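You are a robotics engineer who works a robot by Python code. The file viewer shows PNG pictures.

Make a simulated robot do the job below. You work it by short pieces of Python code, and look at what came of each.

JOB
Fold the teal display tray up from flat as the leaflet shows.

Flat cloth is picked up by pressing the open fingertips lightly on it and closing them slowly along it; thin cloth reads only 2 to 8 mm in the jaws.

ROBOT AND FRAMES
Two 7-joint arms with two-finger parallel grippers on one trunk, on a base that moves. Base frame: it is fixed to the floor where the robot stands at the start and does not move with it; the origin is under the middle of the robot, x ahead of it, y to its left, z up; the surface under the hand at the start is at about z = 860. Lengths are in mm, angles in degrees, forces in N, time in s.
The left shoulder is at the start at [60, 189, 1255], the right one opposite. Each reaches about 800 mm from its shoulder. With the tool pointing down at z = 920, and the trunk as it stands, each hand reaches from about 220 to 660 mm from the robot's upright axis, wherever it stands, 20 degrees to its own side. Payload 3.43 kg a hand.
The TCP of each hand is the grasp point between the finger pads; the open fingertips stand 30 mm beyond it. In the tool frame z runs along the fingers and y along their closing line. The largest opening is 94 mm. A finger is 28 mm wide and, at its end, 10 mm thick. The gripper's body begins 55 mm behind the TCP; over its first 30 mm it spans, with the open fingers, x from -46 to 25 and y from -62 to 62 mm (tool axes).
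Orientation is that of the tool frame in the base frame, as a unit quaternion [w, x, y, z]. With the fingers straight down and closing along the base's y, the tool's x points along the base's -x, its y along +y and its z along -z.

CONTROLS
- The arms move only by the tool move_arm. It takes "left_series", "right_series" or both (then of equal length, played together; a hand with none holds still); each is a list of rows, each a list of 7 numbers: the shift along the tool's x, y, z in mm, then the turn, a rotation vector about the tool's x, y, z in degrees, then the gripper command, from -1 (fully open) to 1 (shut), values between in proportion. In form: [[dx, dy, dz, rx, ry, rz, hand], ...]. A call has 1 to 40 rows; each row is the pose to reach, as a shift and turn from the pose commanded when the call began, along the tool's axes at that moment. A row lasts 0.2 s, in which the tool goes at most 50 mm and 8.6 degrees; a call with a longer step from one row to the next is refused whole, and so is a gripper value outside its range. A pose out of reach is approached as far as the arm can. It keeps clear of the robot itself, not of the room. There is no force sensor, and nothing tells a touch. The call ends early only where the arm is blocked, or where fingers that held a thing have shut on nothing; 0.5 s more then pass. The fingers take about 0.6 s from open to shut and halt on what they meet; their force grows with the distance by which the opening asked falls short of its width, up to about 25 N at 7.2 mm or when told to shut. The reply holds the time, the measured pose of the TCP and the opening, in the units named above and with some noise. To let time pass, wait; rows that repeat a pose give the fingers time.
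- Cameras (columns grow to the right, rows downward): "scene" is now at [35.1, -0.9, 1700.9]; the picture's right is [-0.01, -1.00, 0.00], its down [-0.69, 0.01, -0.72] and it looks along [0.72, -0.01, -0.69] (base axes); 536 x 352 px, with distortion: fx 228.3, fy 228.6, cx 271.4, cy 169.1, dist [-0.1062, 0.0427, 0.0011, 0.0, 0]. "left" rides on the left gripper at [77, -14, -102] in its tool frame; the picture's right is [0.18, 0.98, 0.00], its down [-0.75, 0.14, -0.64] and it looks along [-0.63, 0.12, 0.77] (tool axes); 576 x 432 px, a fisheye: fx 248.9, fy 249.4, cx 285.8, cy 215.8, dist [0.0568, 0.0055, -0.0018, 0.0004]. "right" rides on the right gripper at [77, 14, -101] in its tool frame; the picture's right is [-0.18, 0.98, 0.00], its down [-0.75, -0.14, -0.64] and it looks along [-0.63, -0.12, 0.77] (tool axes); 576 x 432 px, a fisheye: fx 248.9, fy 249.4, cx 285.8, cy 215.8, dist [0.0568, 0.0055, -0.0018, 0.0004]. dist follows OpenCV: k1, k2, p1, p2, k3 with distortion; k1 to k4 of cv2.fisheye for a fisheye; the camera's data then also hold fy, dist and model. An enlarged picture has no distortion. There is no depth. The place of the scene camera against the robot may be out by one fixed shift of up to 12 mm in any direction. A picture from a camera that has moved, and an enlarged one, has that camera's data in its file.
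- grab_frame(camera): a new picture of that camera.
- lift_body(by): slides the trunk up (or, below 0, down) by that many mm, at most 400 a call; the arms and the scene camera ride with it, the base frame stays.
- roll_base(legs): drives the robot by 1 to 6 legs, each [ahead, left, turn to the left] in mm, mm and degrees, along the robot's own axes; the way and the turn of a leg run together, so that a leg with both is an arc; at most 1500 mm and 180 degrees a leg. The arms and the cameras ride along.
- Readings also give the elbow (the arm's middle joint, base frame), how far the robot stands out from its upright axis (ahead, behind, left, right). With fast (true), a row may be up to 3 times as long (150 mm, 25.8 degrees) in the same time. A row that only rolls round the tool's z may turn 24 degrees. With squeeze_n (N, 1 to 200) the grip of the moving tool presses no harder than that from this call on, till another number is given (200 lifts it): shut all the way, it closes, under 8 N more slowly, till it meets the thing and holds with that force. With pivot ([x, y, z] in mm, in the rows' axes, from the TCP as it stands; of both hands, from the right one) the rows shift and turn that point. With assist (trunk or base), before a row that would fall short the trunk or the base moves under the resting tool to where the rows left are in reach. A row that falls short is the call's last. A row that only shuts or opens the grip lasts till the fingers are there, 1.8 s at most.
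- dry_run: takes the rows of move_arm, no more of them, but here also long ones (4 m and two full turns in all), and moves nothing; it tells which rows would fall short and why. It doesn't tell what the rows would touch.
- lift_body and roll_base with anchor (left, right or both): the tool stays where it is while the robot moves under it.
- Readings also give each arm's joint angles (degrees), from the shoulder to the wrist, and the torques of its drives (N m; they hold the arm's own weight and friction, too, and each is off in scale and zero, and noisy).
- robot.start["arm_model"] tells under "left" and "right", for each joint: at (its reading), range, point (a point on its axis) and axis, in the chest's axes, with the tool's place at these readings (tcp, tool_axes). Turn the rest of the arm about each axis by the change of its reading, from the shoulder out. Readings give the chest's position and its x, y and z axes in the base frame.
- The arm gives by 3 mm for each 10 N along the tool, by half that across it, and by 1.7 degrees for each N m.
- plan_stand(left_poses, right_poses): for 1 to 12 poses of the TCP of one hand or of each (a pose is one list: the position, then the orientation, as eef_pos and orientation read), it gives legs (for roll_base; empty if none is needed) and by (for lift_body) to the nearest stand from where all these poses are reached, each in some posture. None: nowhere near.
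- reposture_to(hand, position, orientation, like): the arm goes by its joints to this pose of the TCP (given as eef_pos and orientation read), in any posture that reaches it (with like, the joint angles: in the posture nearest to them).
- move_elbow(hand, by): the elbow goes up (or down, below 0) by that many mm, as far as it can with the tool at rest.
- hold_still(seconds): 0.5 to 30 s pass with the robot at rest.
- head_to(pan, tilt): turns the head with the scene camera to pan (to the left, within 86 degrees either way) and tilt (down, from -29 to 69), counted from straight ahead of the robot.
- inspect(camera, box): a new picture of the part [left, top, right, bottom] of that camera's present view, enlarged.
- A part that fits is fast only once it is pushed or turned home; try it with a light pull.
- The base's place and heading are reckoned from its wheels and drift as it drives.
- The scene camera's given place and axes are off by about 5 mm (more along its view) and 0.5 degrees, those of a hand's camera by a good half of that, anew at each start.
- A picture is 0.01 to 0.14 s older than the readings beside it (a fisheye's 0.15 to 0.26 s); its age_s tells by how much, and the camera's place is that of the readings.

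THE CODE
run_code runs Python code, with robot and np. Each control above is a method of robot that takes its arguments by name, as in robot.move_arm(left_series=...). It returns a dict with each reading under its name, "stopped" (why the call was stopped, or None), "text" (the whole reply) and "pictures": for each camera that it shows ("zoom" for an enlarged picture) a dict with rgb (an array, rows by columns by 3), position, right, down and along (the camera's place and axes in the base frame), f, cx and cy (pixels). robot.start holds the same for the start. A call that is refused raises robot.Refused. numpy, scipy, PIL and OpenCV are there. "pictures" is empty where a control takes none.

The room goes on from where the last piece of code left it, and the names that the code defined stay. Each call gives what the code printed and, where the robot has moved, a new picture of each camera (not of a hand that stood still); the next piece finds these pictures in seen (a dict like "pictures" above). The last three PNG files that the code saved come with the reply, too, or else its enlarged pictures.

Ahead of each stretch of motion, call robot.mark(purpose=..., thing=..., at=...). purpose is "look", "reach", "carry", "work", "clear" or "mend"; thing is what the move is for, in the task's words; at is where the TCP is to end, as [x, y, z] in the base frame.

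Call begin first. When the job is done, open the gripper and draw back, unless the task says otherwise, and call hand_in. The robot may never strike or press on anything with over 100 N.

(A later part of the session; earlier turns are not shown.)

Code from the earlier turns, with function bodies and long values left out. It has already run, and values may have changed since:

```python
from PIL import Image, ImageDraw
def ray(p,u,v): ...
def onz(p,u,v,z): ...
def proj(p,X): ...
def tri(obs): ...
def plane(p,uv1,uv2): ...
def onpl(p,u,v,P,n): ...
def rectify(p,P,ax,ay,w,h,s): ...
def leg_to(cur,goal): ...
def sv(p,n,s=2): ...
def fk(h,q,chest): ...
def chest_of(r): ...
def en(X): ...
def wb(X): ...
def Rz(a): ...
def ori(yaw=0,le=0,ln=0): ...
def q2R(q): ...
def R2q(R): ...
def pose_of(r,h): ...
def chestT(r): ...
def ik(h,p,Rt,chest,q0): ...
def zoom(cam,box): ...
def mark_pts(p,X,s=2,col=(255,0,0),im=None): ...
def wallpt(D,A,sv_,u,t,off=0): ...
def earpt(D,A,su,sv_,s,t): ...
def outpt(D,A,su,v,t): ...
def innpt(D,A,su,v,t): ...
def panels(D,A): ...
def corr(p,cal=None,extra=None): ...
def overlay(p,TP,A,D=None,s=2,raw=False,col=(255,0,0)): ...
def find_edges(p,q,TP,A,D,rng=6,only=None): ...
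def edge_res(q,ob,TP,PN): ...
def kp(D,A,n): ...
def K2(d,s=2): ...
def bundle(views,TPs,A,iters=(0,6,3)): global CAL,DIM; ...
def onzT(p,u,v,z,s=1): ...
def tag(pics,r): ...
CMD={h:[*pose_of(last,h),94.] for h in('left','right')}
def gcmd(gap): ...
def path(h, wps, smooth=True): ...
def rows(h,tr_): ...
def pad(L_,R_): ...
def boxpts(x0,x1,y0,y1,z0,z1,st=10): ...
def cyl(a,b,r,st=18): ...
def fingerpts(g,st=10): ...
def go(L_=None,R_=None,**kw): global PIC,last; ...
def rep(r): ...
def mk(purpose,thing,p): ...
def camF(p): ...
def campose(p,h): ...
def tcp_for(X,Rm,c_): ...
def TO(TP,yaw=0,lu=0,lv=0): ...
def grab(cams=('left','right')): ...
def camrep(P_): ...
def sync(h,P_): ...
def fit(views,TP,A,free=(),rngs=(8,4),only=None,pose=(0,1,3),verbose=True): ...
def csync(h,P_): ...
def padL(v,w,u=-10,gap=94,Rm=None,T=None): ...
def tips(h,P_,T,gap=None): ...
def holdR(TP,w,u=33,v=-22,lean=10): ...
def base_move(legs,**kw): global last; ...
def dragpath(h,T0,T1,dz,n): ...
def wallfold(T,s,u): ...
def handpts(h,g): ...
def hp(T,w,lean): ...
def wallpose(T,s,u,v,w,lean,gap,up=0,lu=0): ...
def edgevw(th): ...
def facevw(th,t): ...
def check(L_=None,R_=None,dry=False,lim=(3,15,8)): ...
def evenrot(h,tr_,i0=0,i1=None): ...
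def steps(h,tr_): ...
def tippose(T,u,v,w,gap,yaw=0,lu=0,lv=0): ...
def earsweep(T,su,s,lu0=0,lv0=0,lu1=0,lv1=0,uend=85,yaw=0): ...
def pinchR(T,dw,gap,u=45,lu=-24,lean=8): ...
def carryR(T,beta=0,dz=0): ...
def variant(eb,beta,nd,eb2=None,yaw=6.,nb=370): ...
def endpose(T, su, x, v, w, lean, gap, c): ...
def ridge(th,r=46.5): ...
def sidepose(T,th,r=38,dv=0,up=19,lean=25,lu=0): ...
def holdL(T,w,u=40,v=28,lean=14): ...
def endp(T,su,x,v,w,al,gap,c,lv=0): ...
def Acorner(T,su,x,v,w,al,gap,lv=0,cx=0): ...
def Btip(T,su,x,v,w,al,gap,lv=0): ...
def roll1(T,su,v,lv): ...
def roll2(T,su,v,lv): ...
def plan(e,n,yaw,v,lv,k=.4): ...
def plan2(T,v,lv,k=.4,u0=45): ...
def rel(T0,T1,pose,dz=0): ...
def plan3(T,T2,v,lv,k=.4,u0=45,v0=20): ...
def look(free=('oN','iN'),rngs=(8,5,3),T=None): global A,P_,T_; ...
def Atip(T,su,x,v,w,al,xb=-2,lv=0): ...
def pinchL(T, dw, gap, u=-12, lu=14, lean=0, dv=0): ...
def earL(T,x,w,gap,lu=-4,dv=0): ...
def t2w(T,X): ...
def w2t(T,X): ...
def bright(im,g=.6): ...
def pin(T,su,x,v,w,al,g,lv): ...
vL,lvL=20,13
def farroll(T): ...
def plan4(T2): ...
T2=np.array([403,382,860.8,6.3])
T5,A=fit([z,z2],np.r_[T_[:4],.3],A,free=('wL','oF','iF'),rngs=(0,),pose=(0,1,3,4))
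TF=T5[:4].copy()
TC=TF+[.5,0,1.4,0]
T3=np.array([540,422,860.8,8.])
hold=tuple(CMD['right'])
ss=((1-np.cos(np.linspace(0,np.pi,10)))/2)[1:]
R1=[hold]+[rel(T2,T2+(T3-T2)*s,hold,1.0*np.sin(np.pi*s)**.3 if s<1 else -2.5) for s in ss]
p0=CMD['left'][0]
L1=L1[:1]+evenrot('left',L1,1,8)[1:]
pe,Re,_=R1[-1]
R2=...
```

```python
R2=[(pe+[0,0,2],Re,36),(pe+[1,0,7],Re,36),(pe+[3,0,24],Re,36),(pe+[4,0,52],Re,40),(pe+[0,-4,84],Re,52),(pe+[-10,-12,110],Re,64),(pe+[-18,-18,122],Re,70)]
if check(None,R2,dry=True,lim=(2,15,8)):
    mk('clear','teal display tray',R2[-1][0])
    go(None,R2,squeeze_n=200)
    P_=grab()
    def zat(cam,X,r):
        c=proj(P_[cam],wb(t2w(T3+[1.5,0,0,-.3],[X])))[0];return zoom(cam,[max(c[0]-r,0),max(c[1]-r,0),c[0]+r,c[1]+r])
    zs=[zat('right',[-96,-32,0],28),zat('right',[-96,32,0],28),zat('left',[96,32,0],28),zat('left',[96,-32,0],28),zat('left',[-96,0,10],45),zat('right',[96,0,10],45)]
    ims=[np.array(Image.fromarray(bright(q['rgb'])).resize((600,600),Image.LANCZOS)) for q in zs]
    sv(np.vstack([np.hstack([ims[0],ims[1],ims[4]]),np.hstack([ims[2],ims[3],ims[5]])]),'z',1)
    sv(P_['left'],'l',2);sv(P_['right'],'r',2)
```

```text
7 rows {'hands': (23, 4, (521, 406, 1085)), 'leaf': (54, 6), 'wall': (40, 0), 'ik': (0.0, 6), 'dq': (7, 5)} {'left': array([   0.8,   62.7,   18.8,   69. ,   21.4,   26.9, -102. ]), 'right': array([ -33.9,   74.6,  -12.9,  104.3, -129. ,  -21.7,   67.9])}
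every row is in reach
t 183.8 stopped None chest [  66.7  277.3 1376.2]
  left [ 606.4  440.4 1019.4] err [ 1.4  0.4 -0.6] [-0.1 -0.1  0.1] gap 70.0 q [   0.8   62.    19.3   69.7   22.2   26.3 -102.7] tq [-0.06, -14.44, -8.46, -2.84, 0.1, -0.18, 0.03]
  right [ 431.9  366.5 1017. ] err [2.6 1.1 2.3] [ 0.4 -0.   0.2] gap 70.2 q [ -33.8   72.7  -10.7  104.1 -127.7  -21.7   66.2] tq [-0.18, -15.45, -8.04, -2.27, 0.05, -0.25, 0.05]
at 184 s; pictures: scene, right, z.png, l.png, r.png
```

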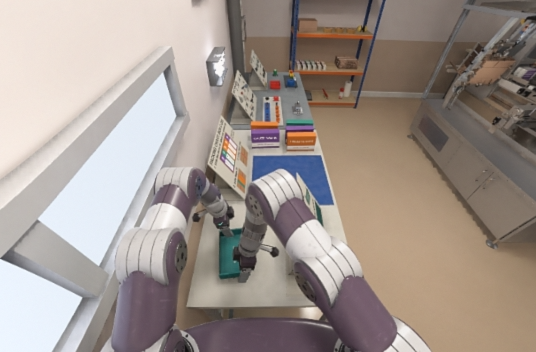

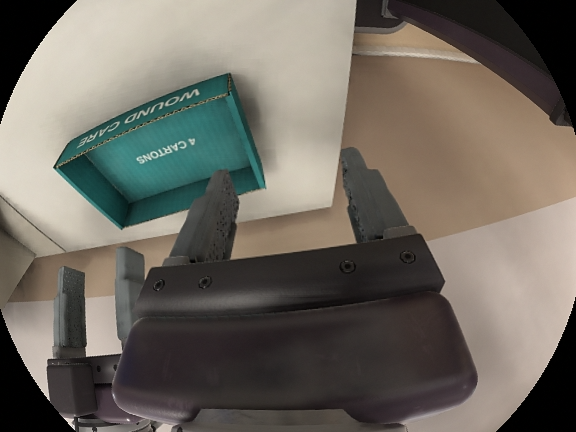

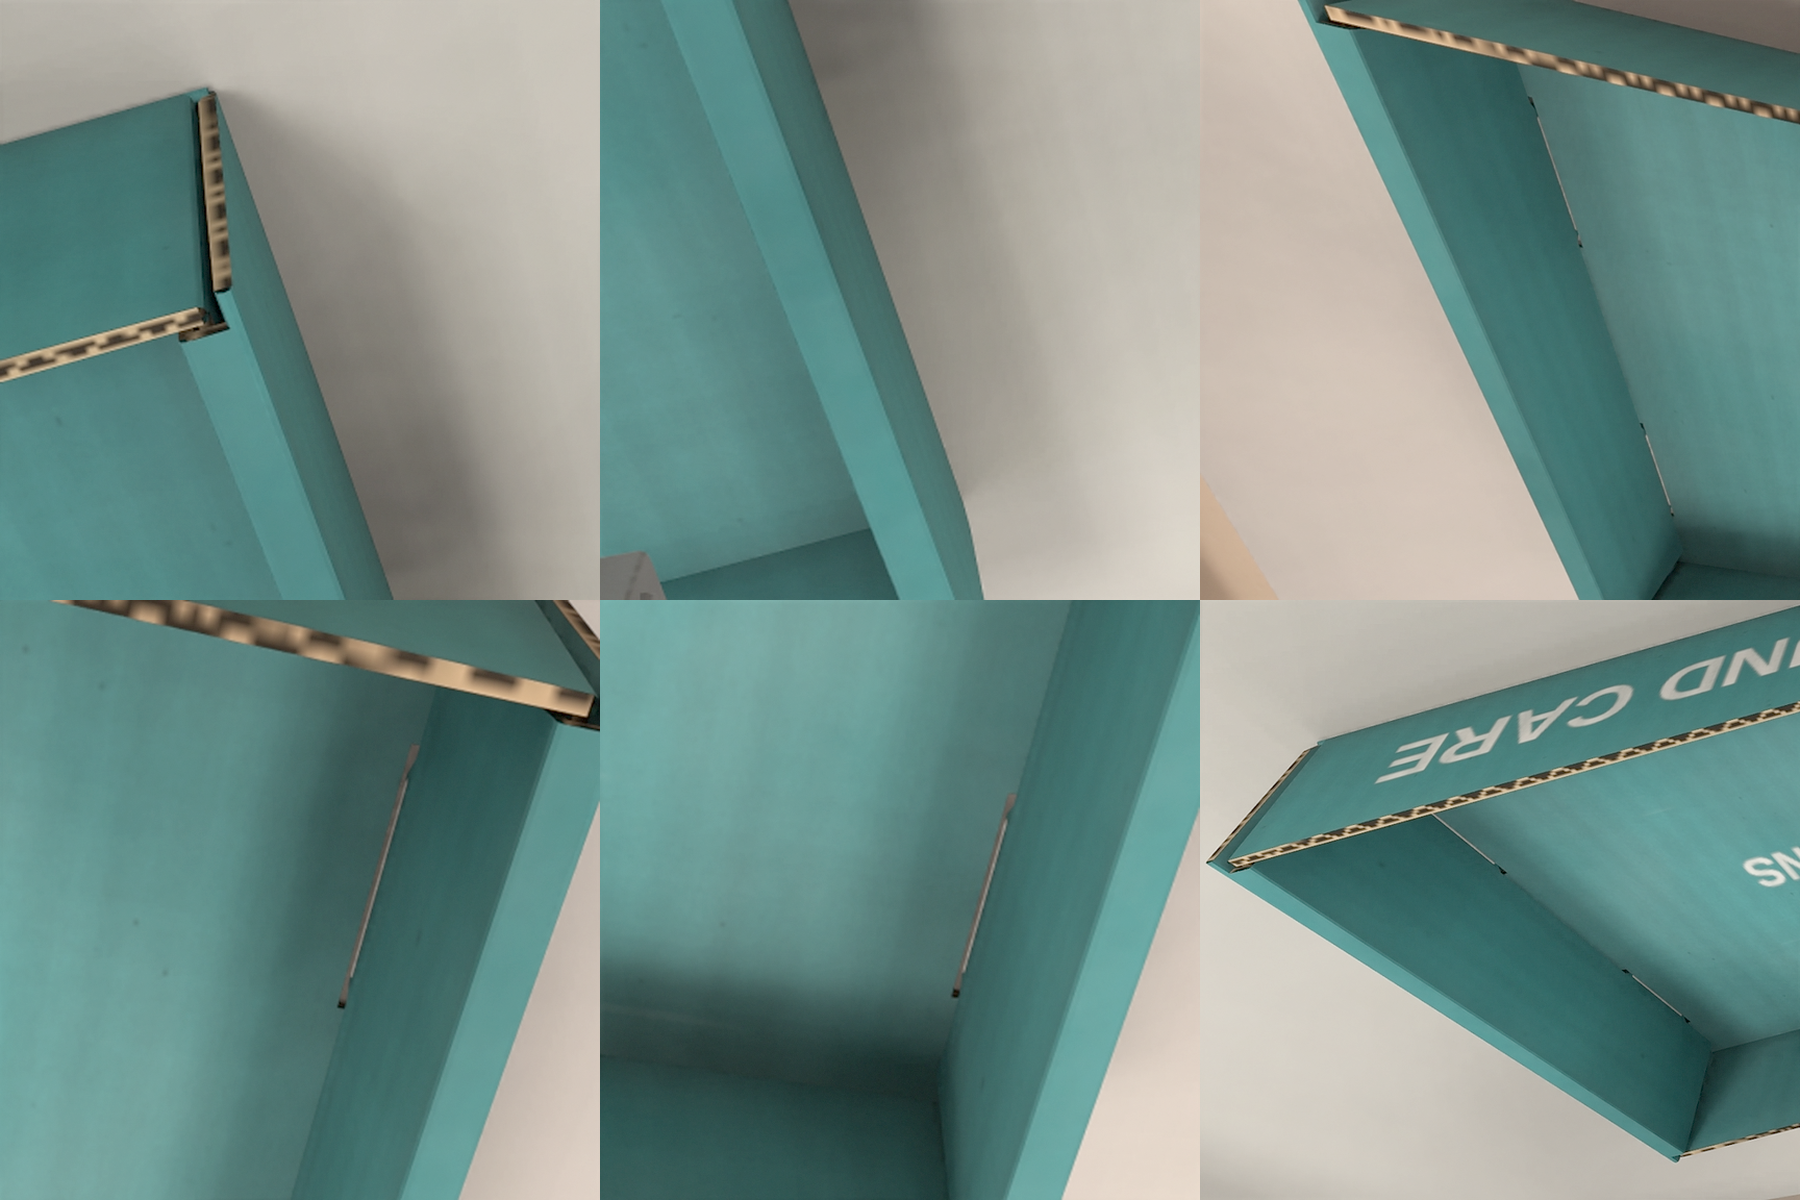

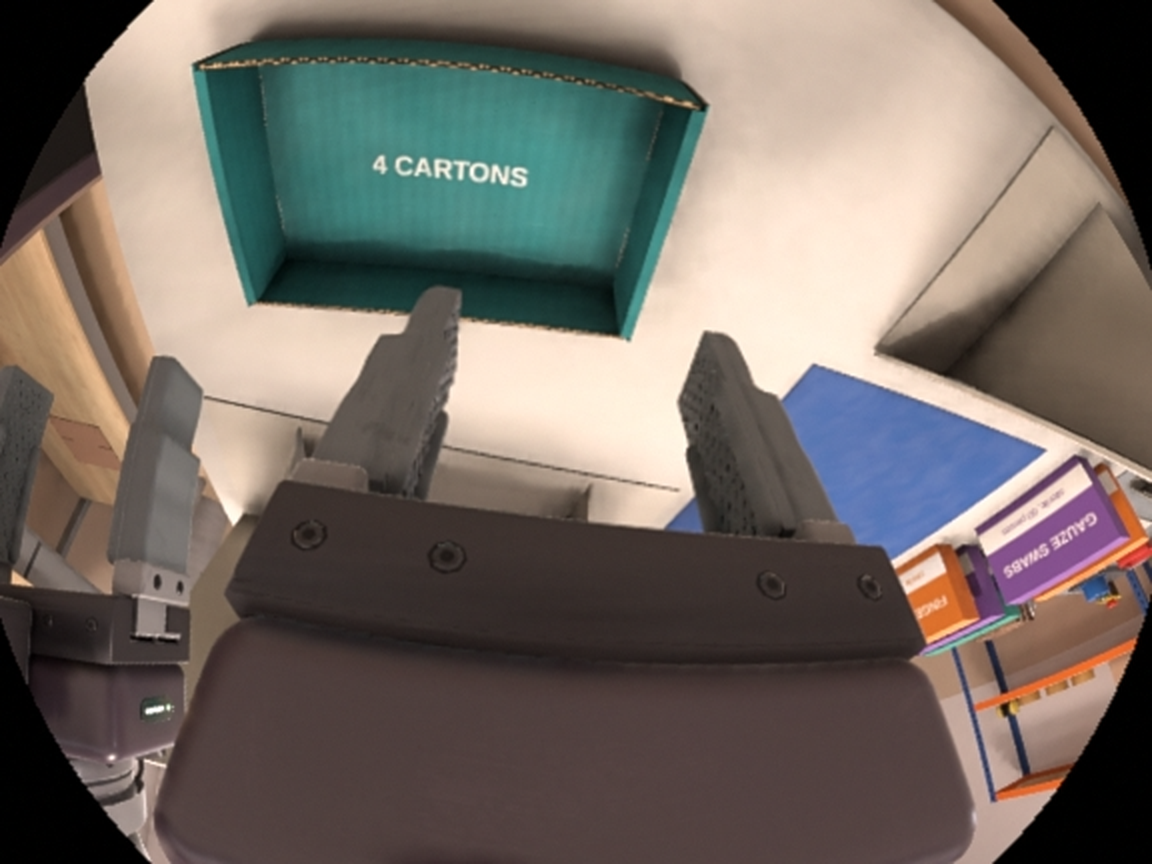

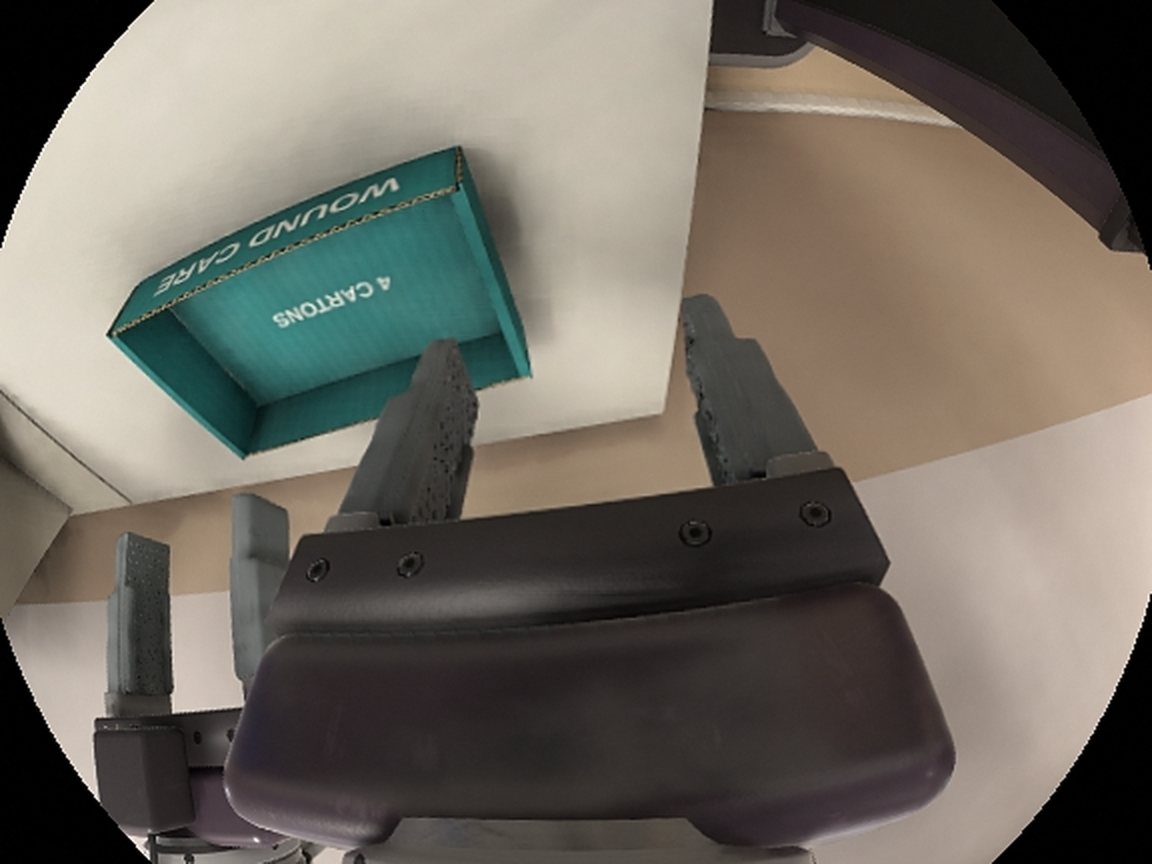

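```python
za=[zat('left',[-88,0,10],40),zat('right',[104,0,10],40)]
last=robot.hold_still(seconds=4)
P_=grab()
zb=[zat('left',[-88,0,10],40),zat('right',[104,0,10],40)]
f_=lambda q:np.array(Image.fromarray(bright(q['rgb'])).resize((800,800),Image.LANCZOS))
sv(np.vstack([np.hstack([f_(q) for q in za]),np.hstack([f_(q) for q in zb])]),'z',1)
s_=robot.grab_frame(camera='scene')['pictures']['scene'];sv(s_,'s',2);sv(P_['left'],'l',2)
```

```text
at 188 s; pictures: scene, z.png, s.png, l.png
```

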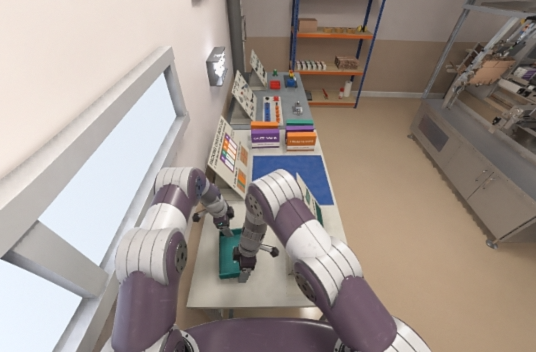

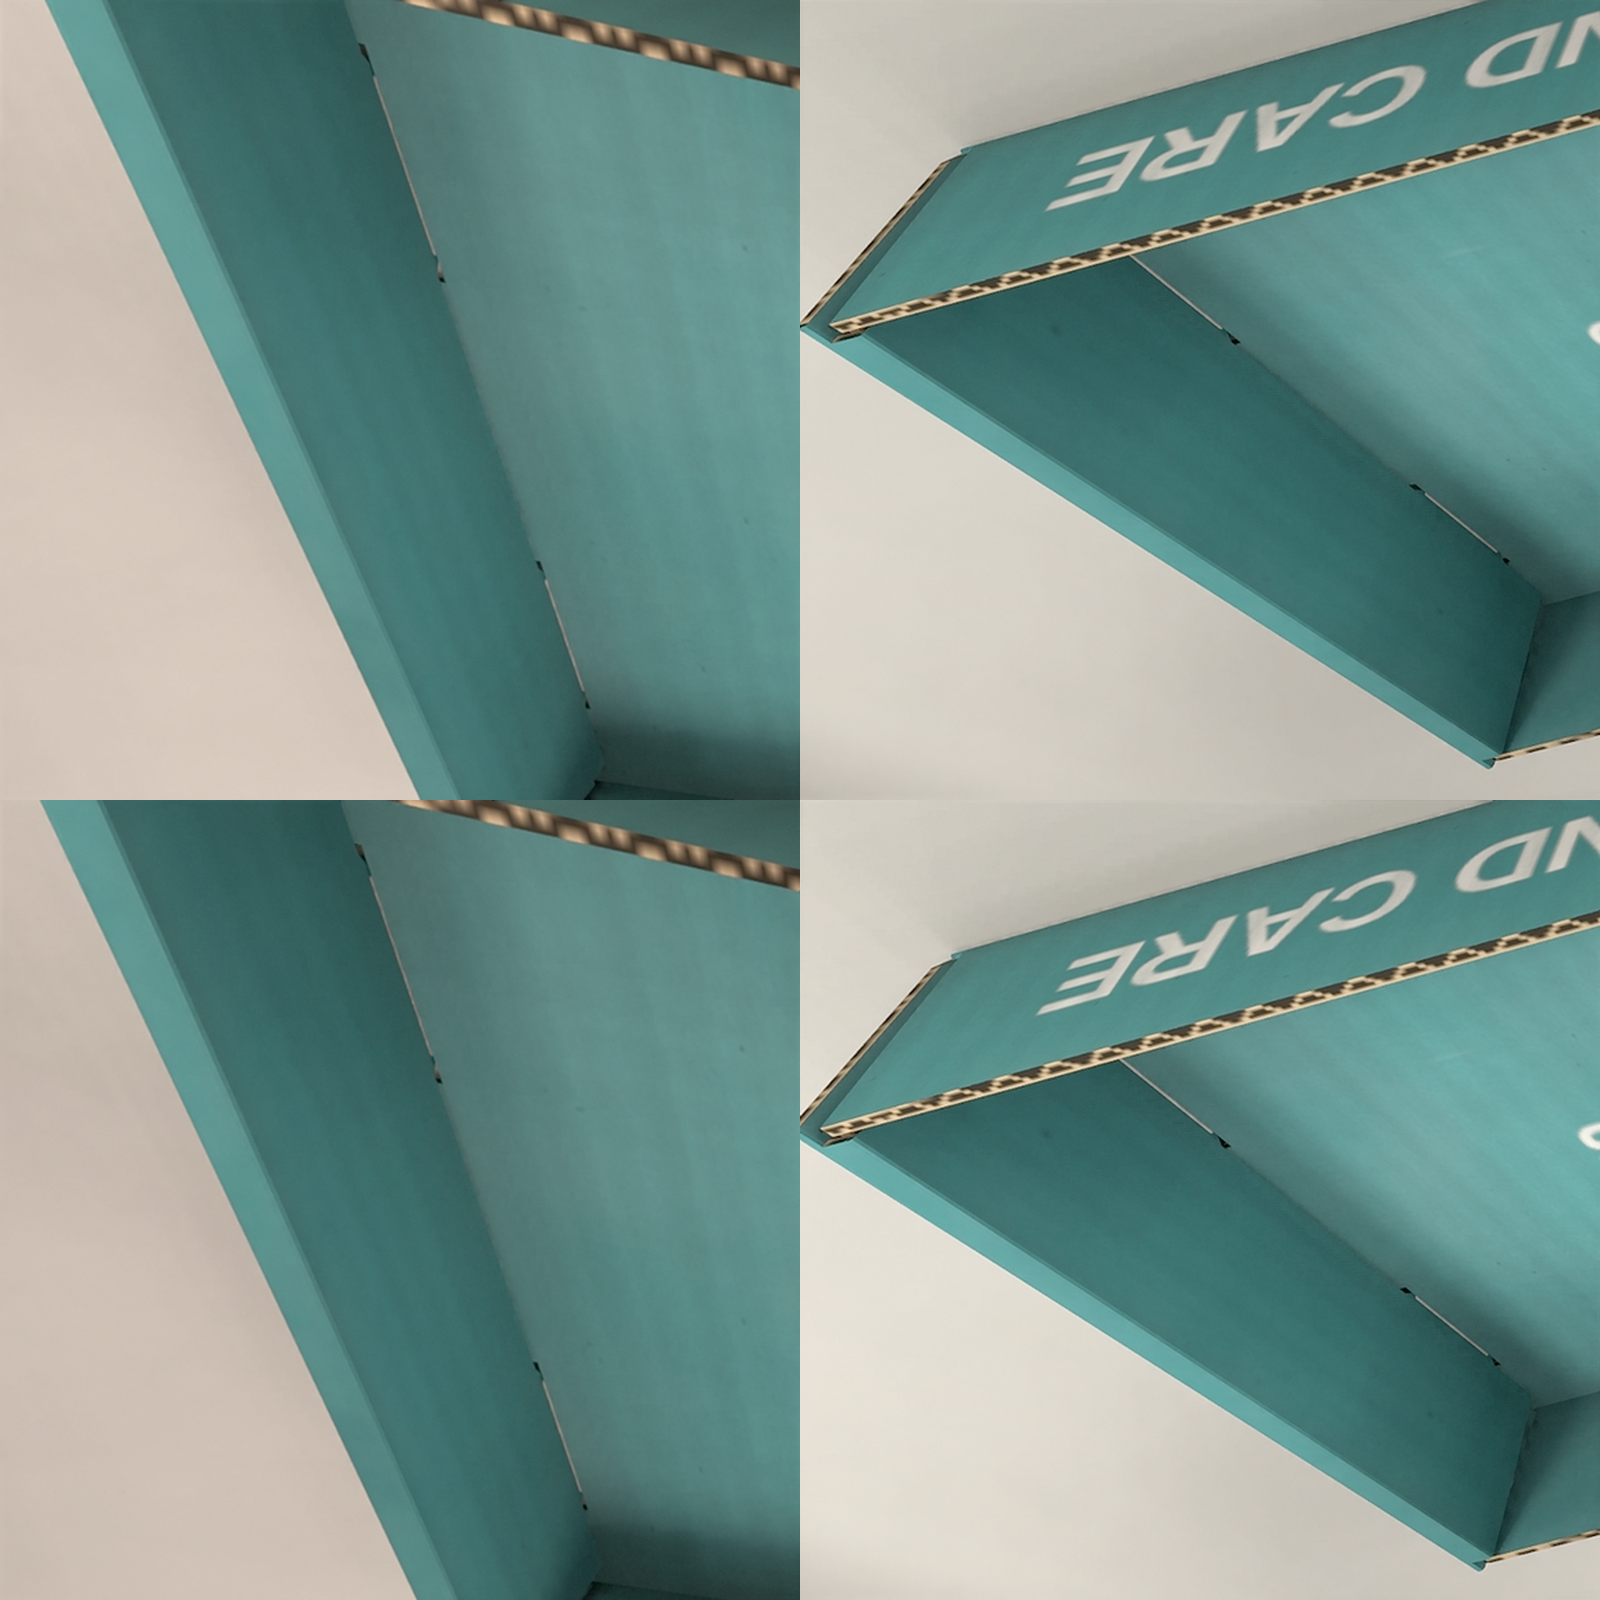

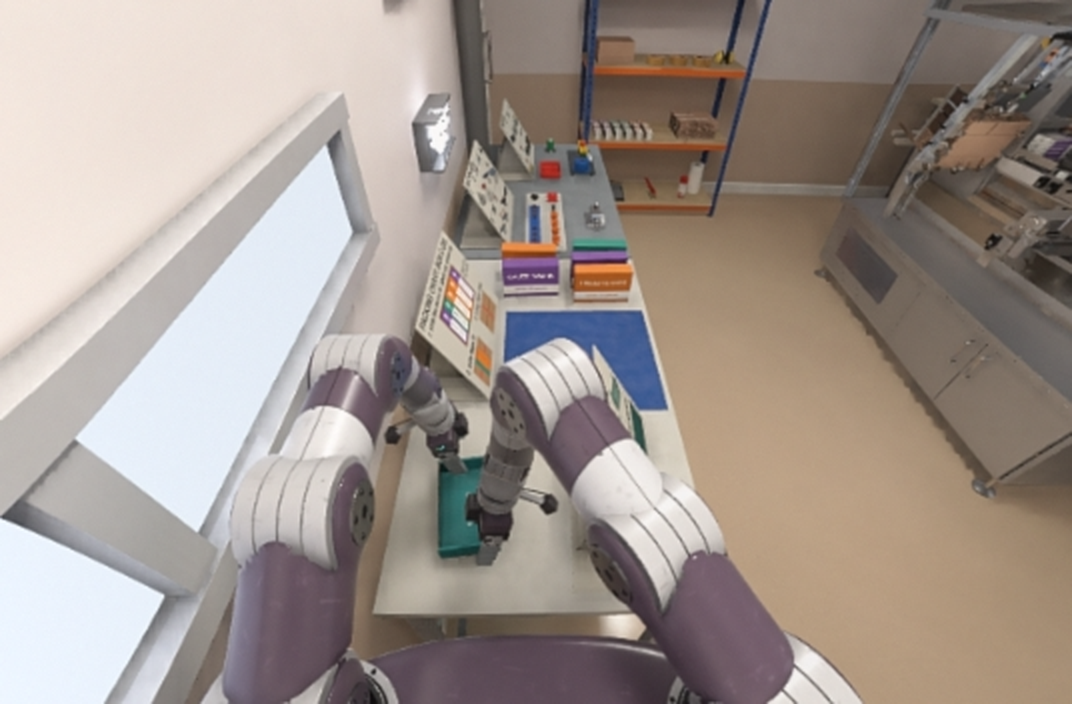

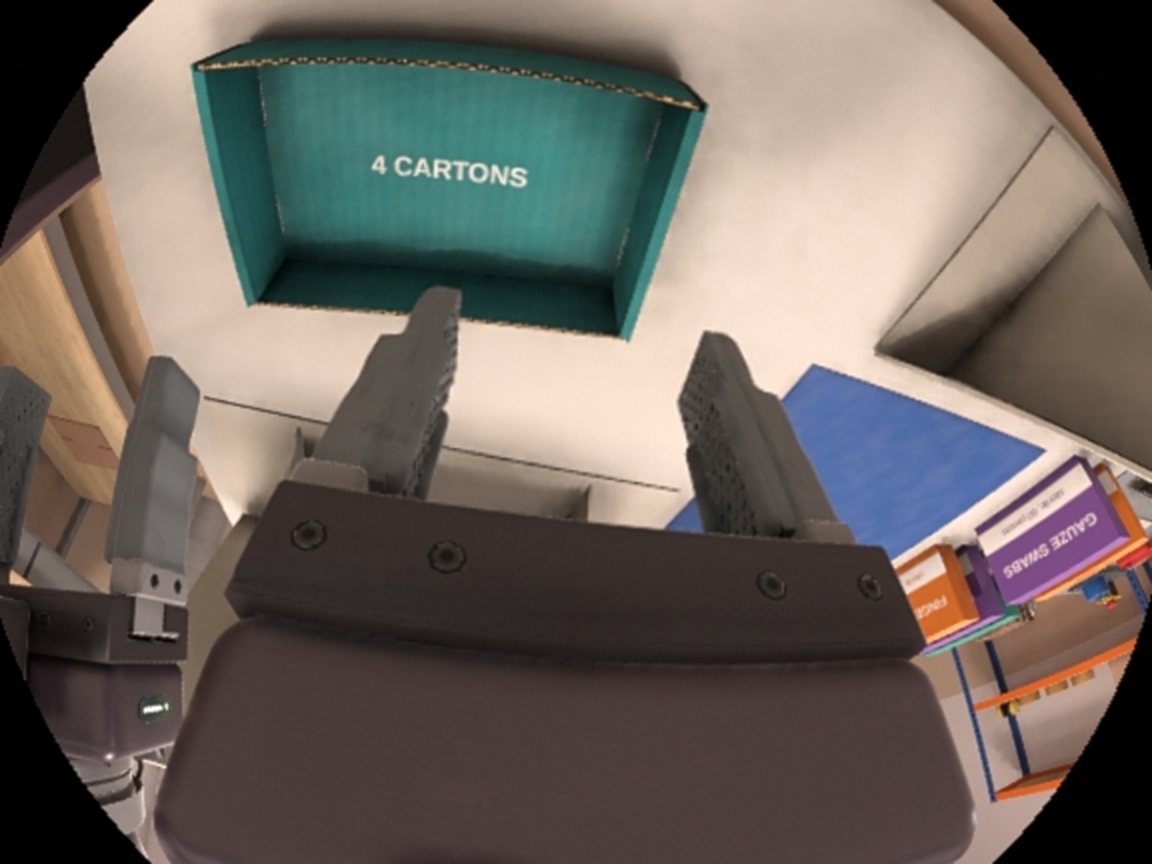

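Request:
hand_in()

```text
Handed in.
```

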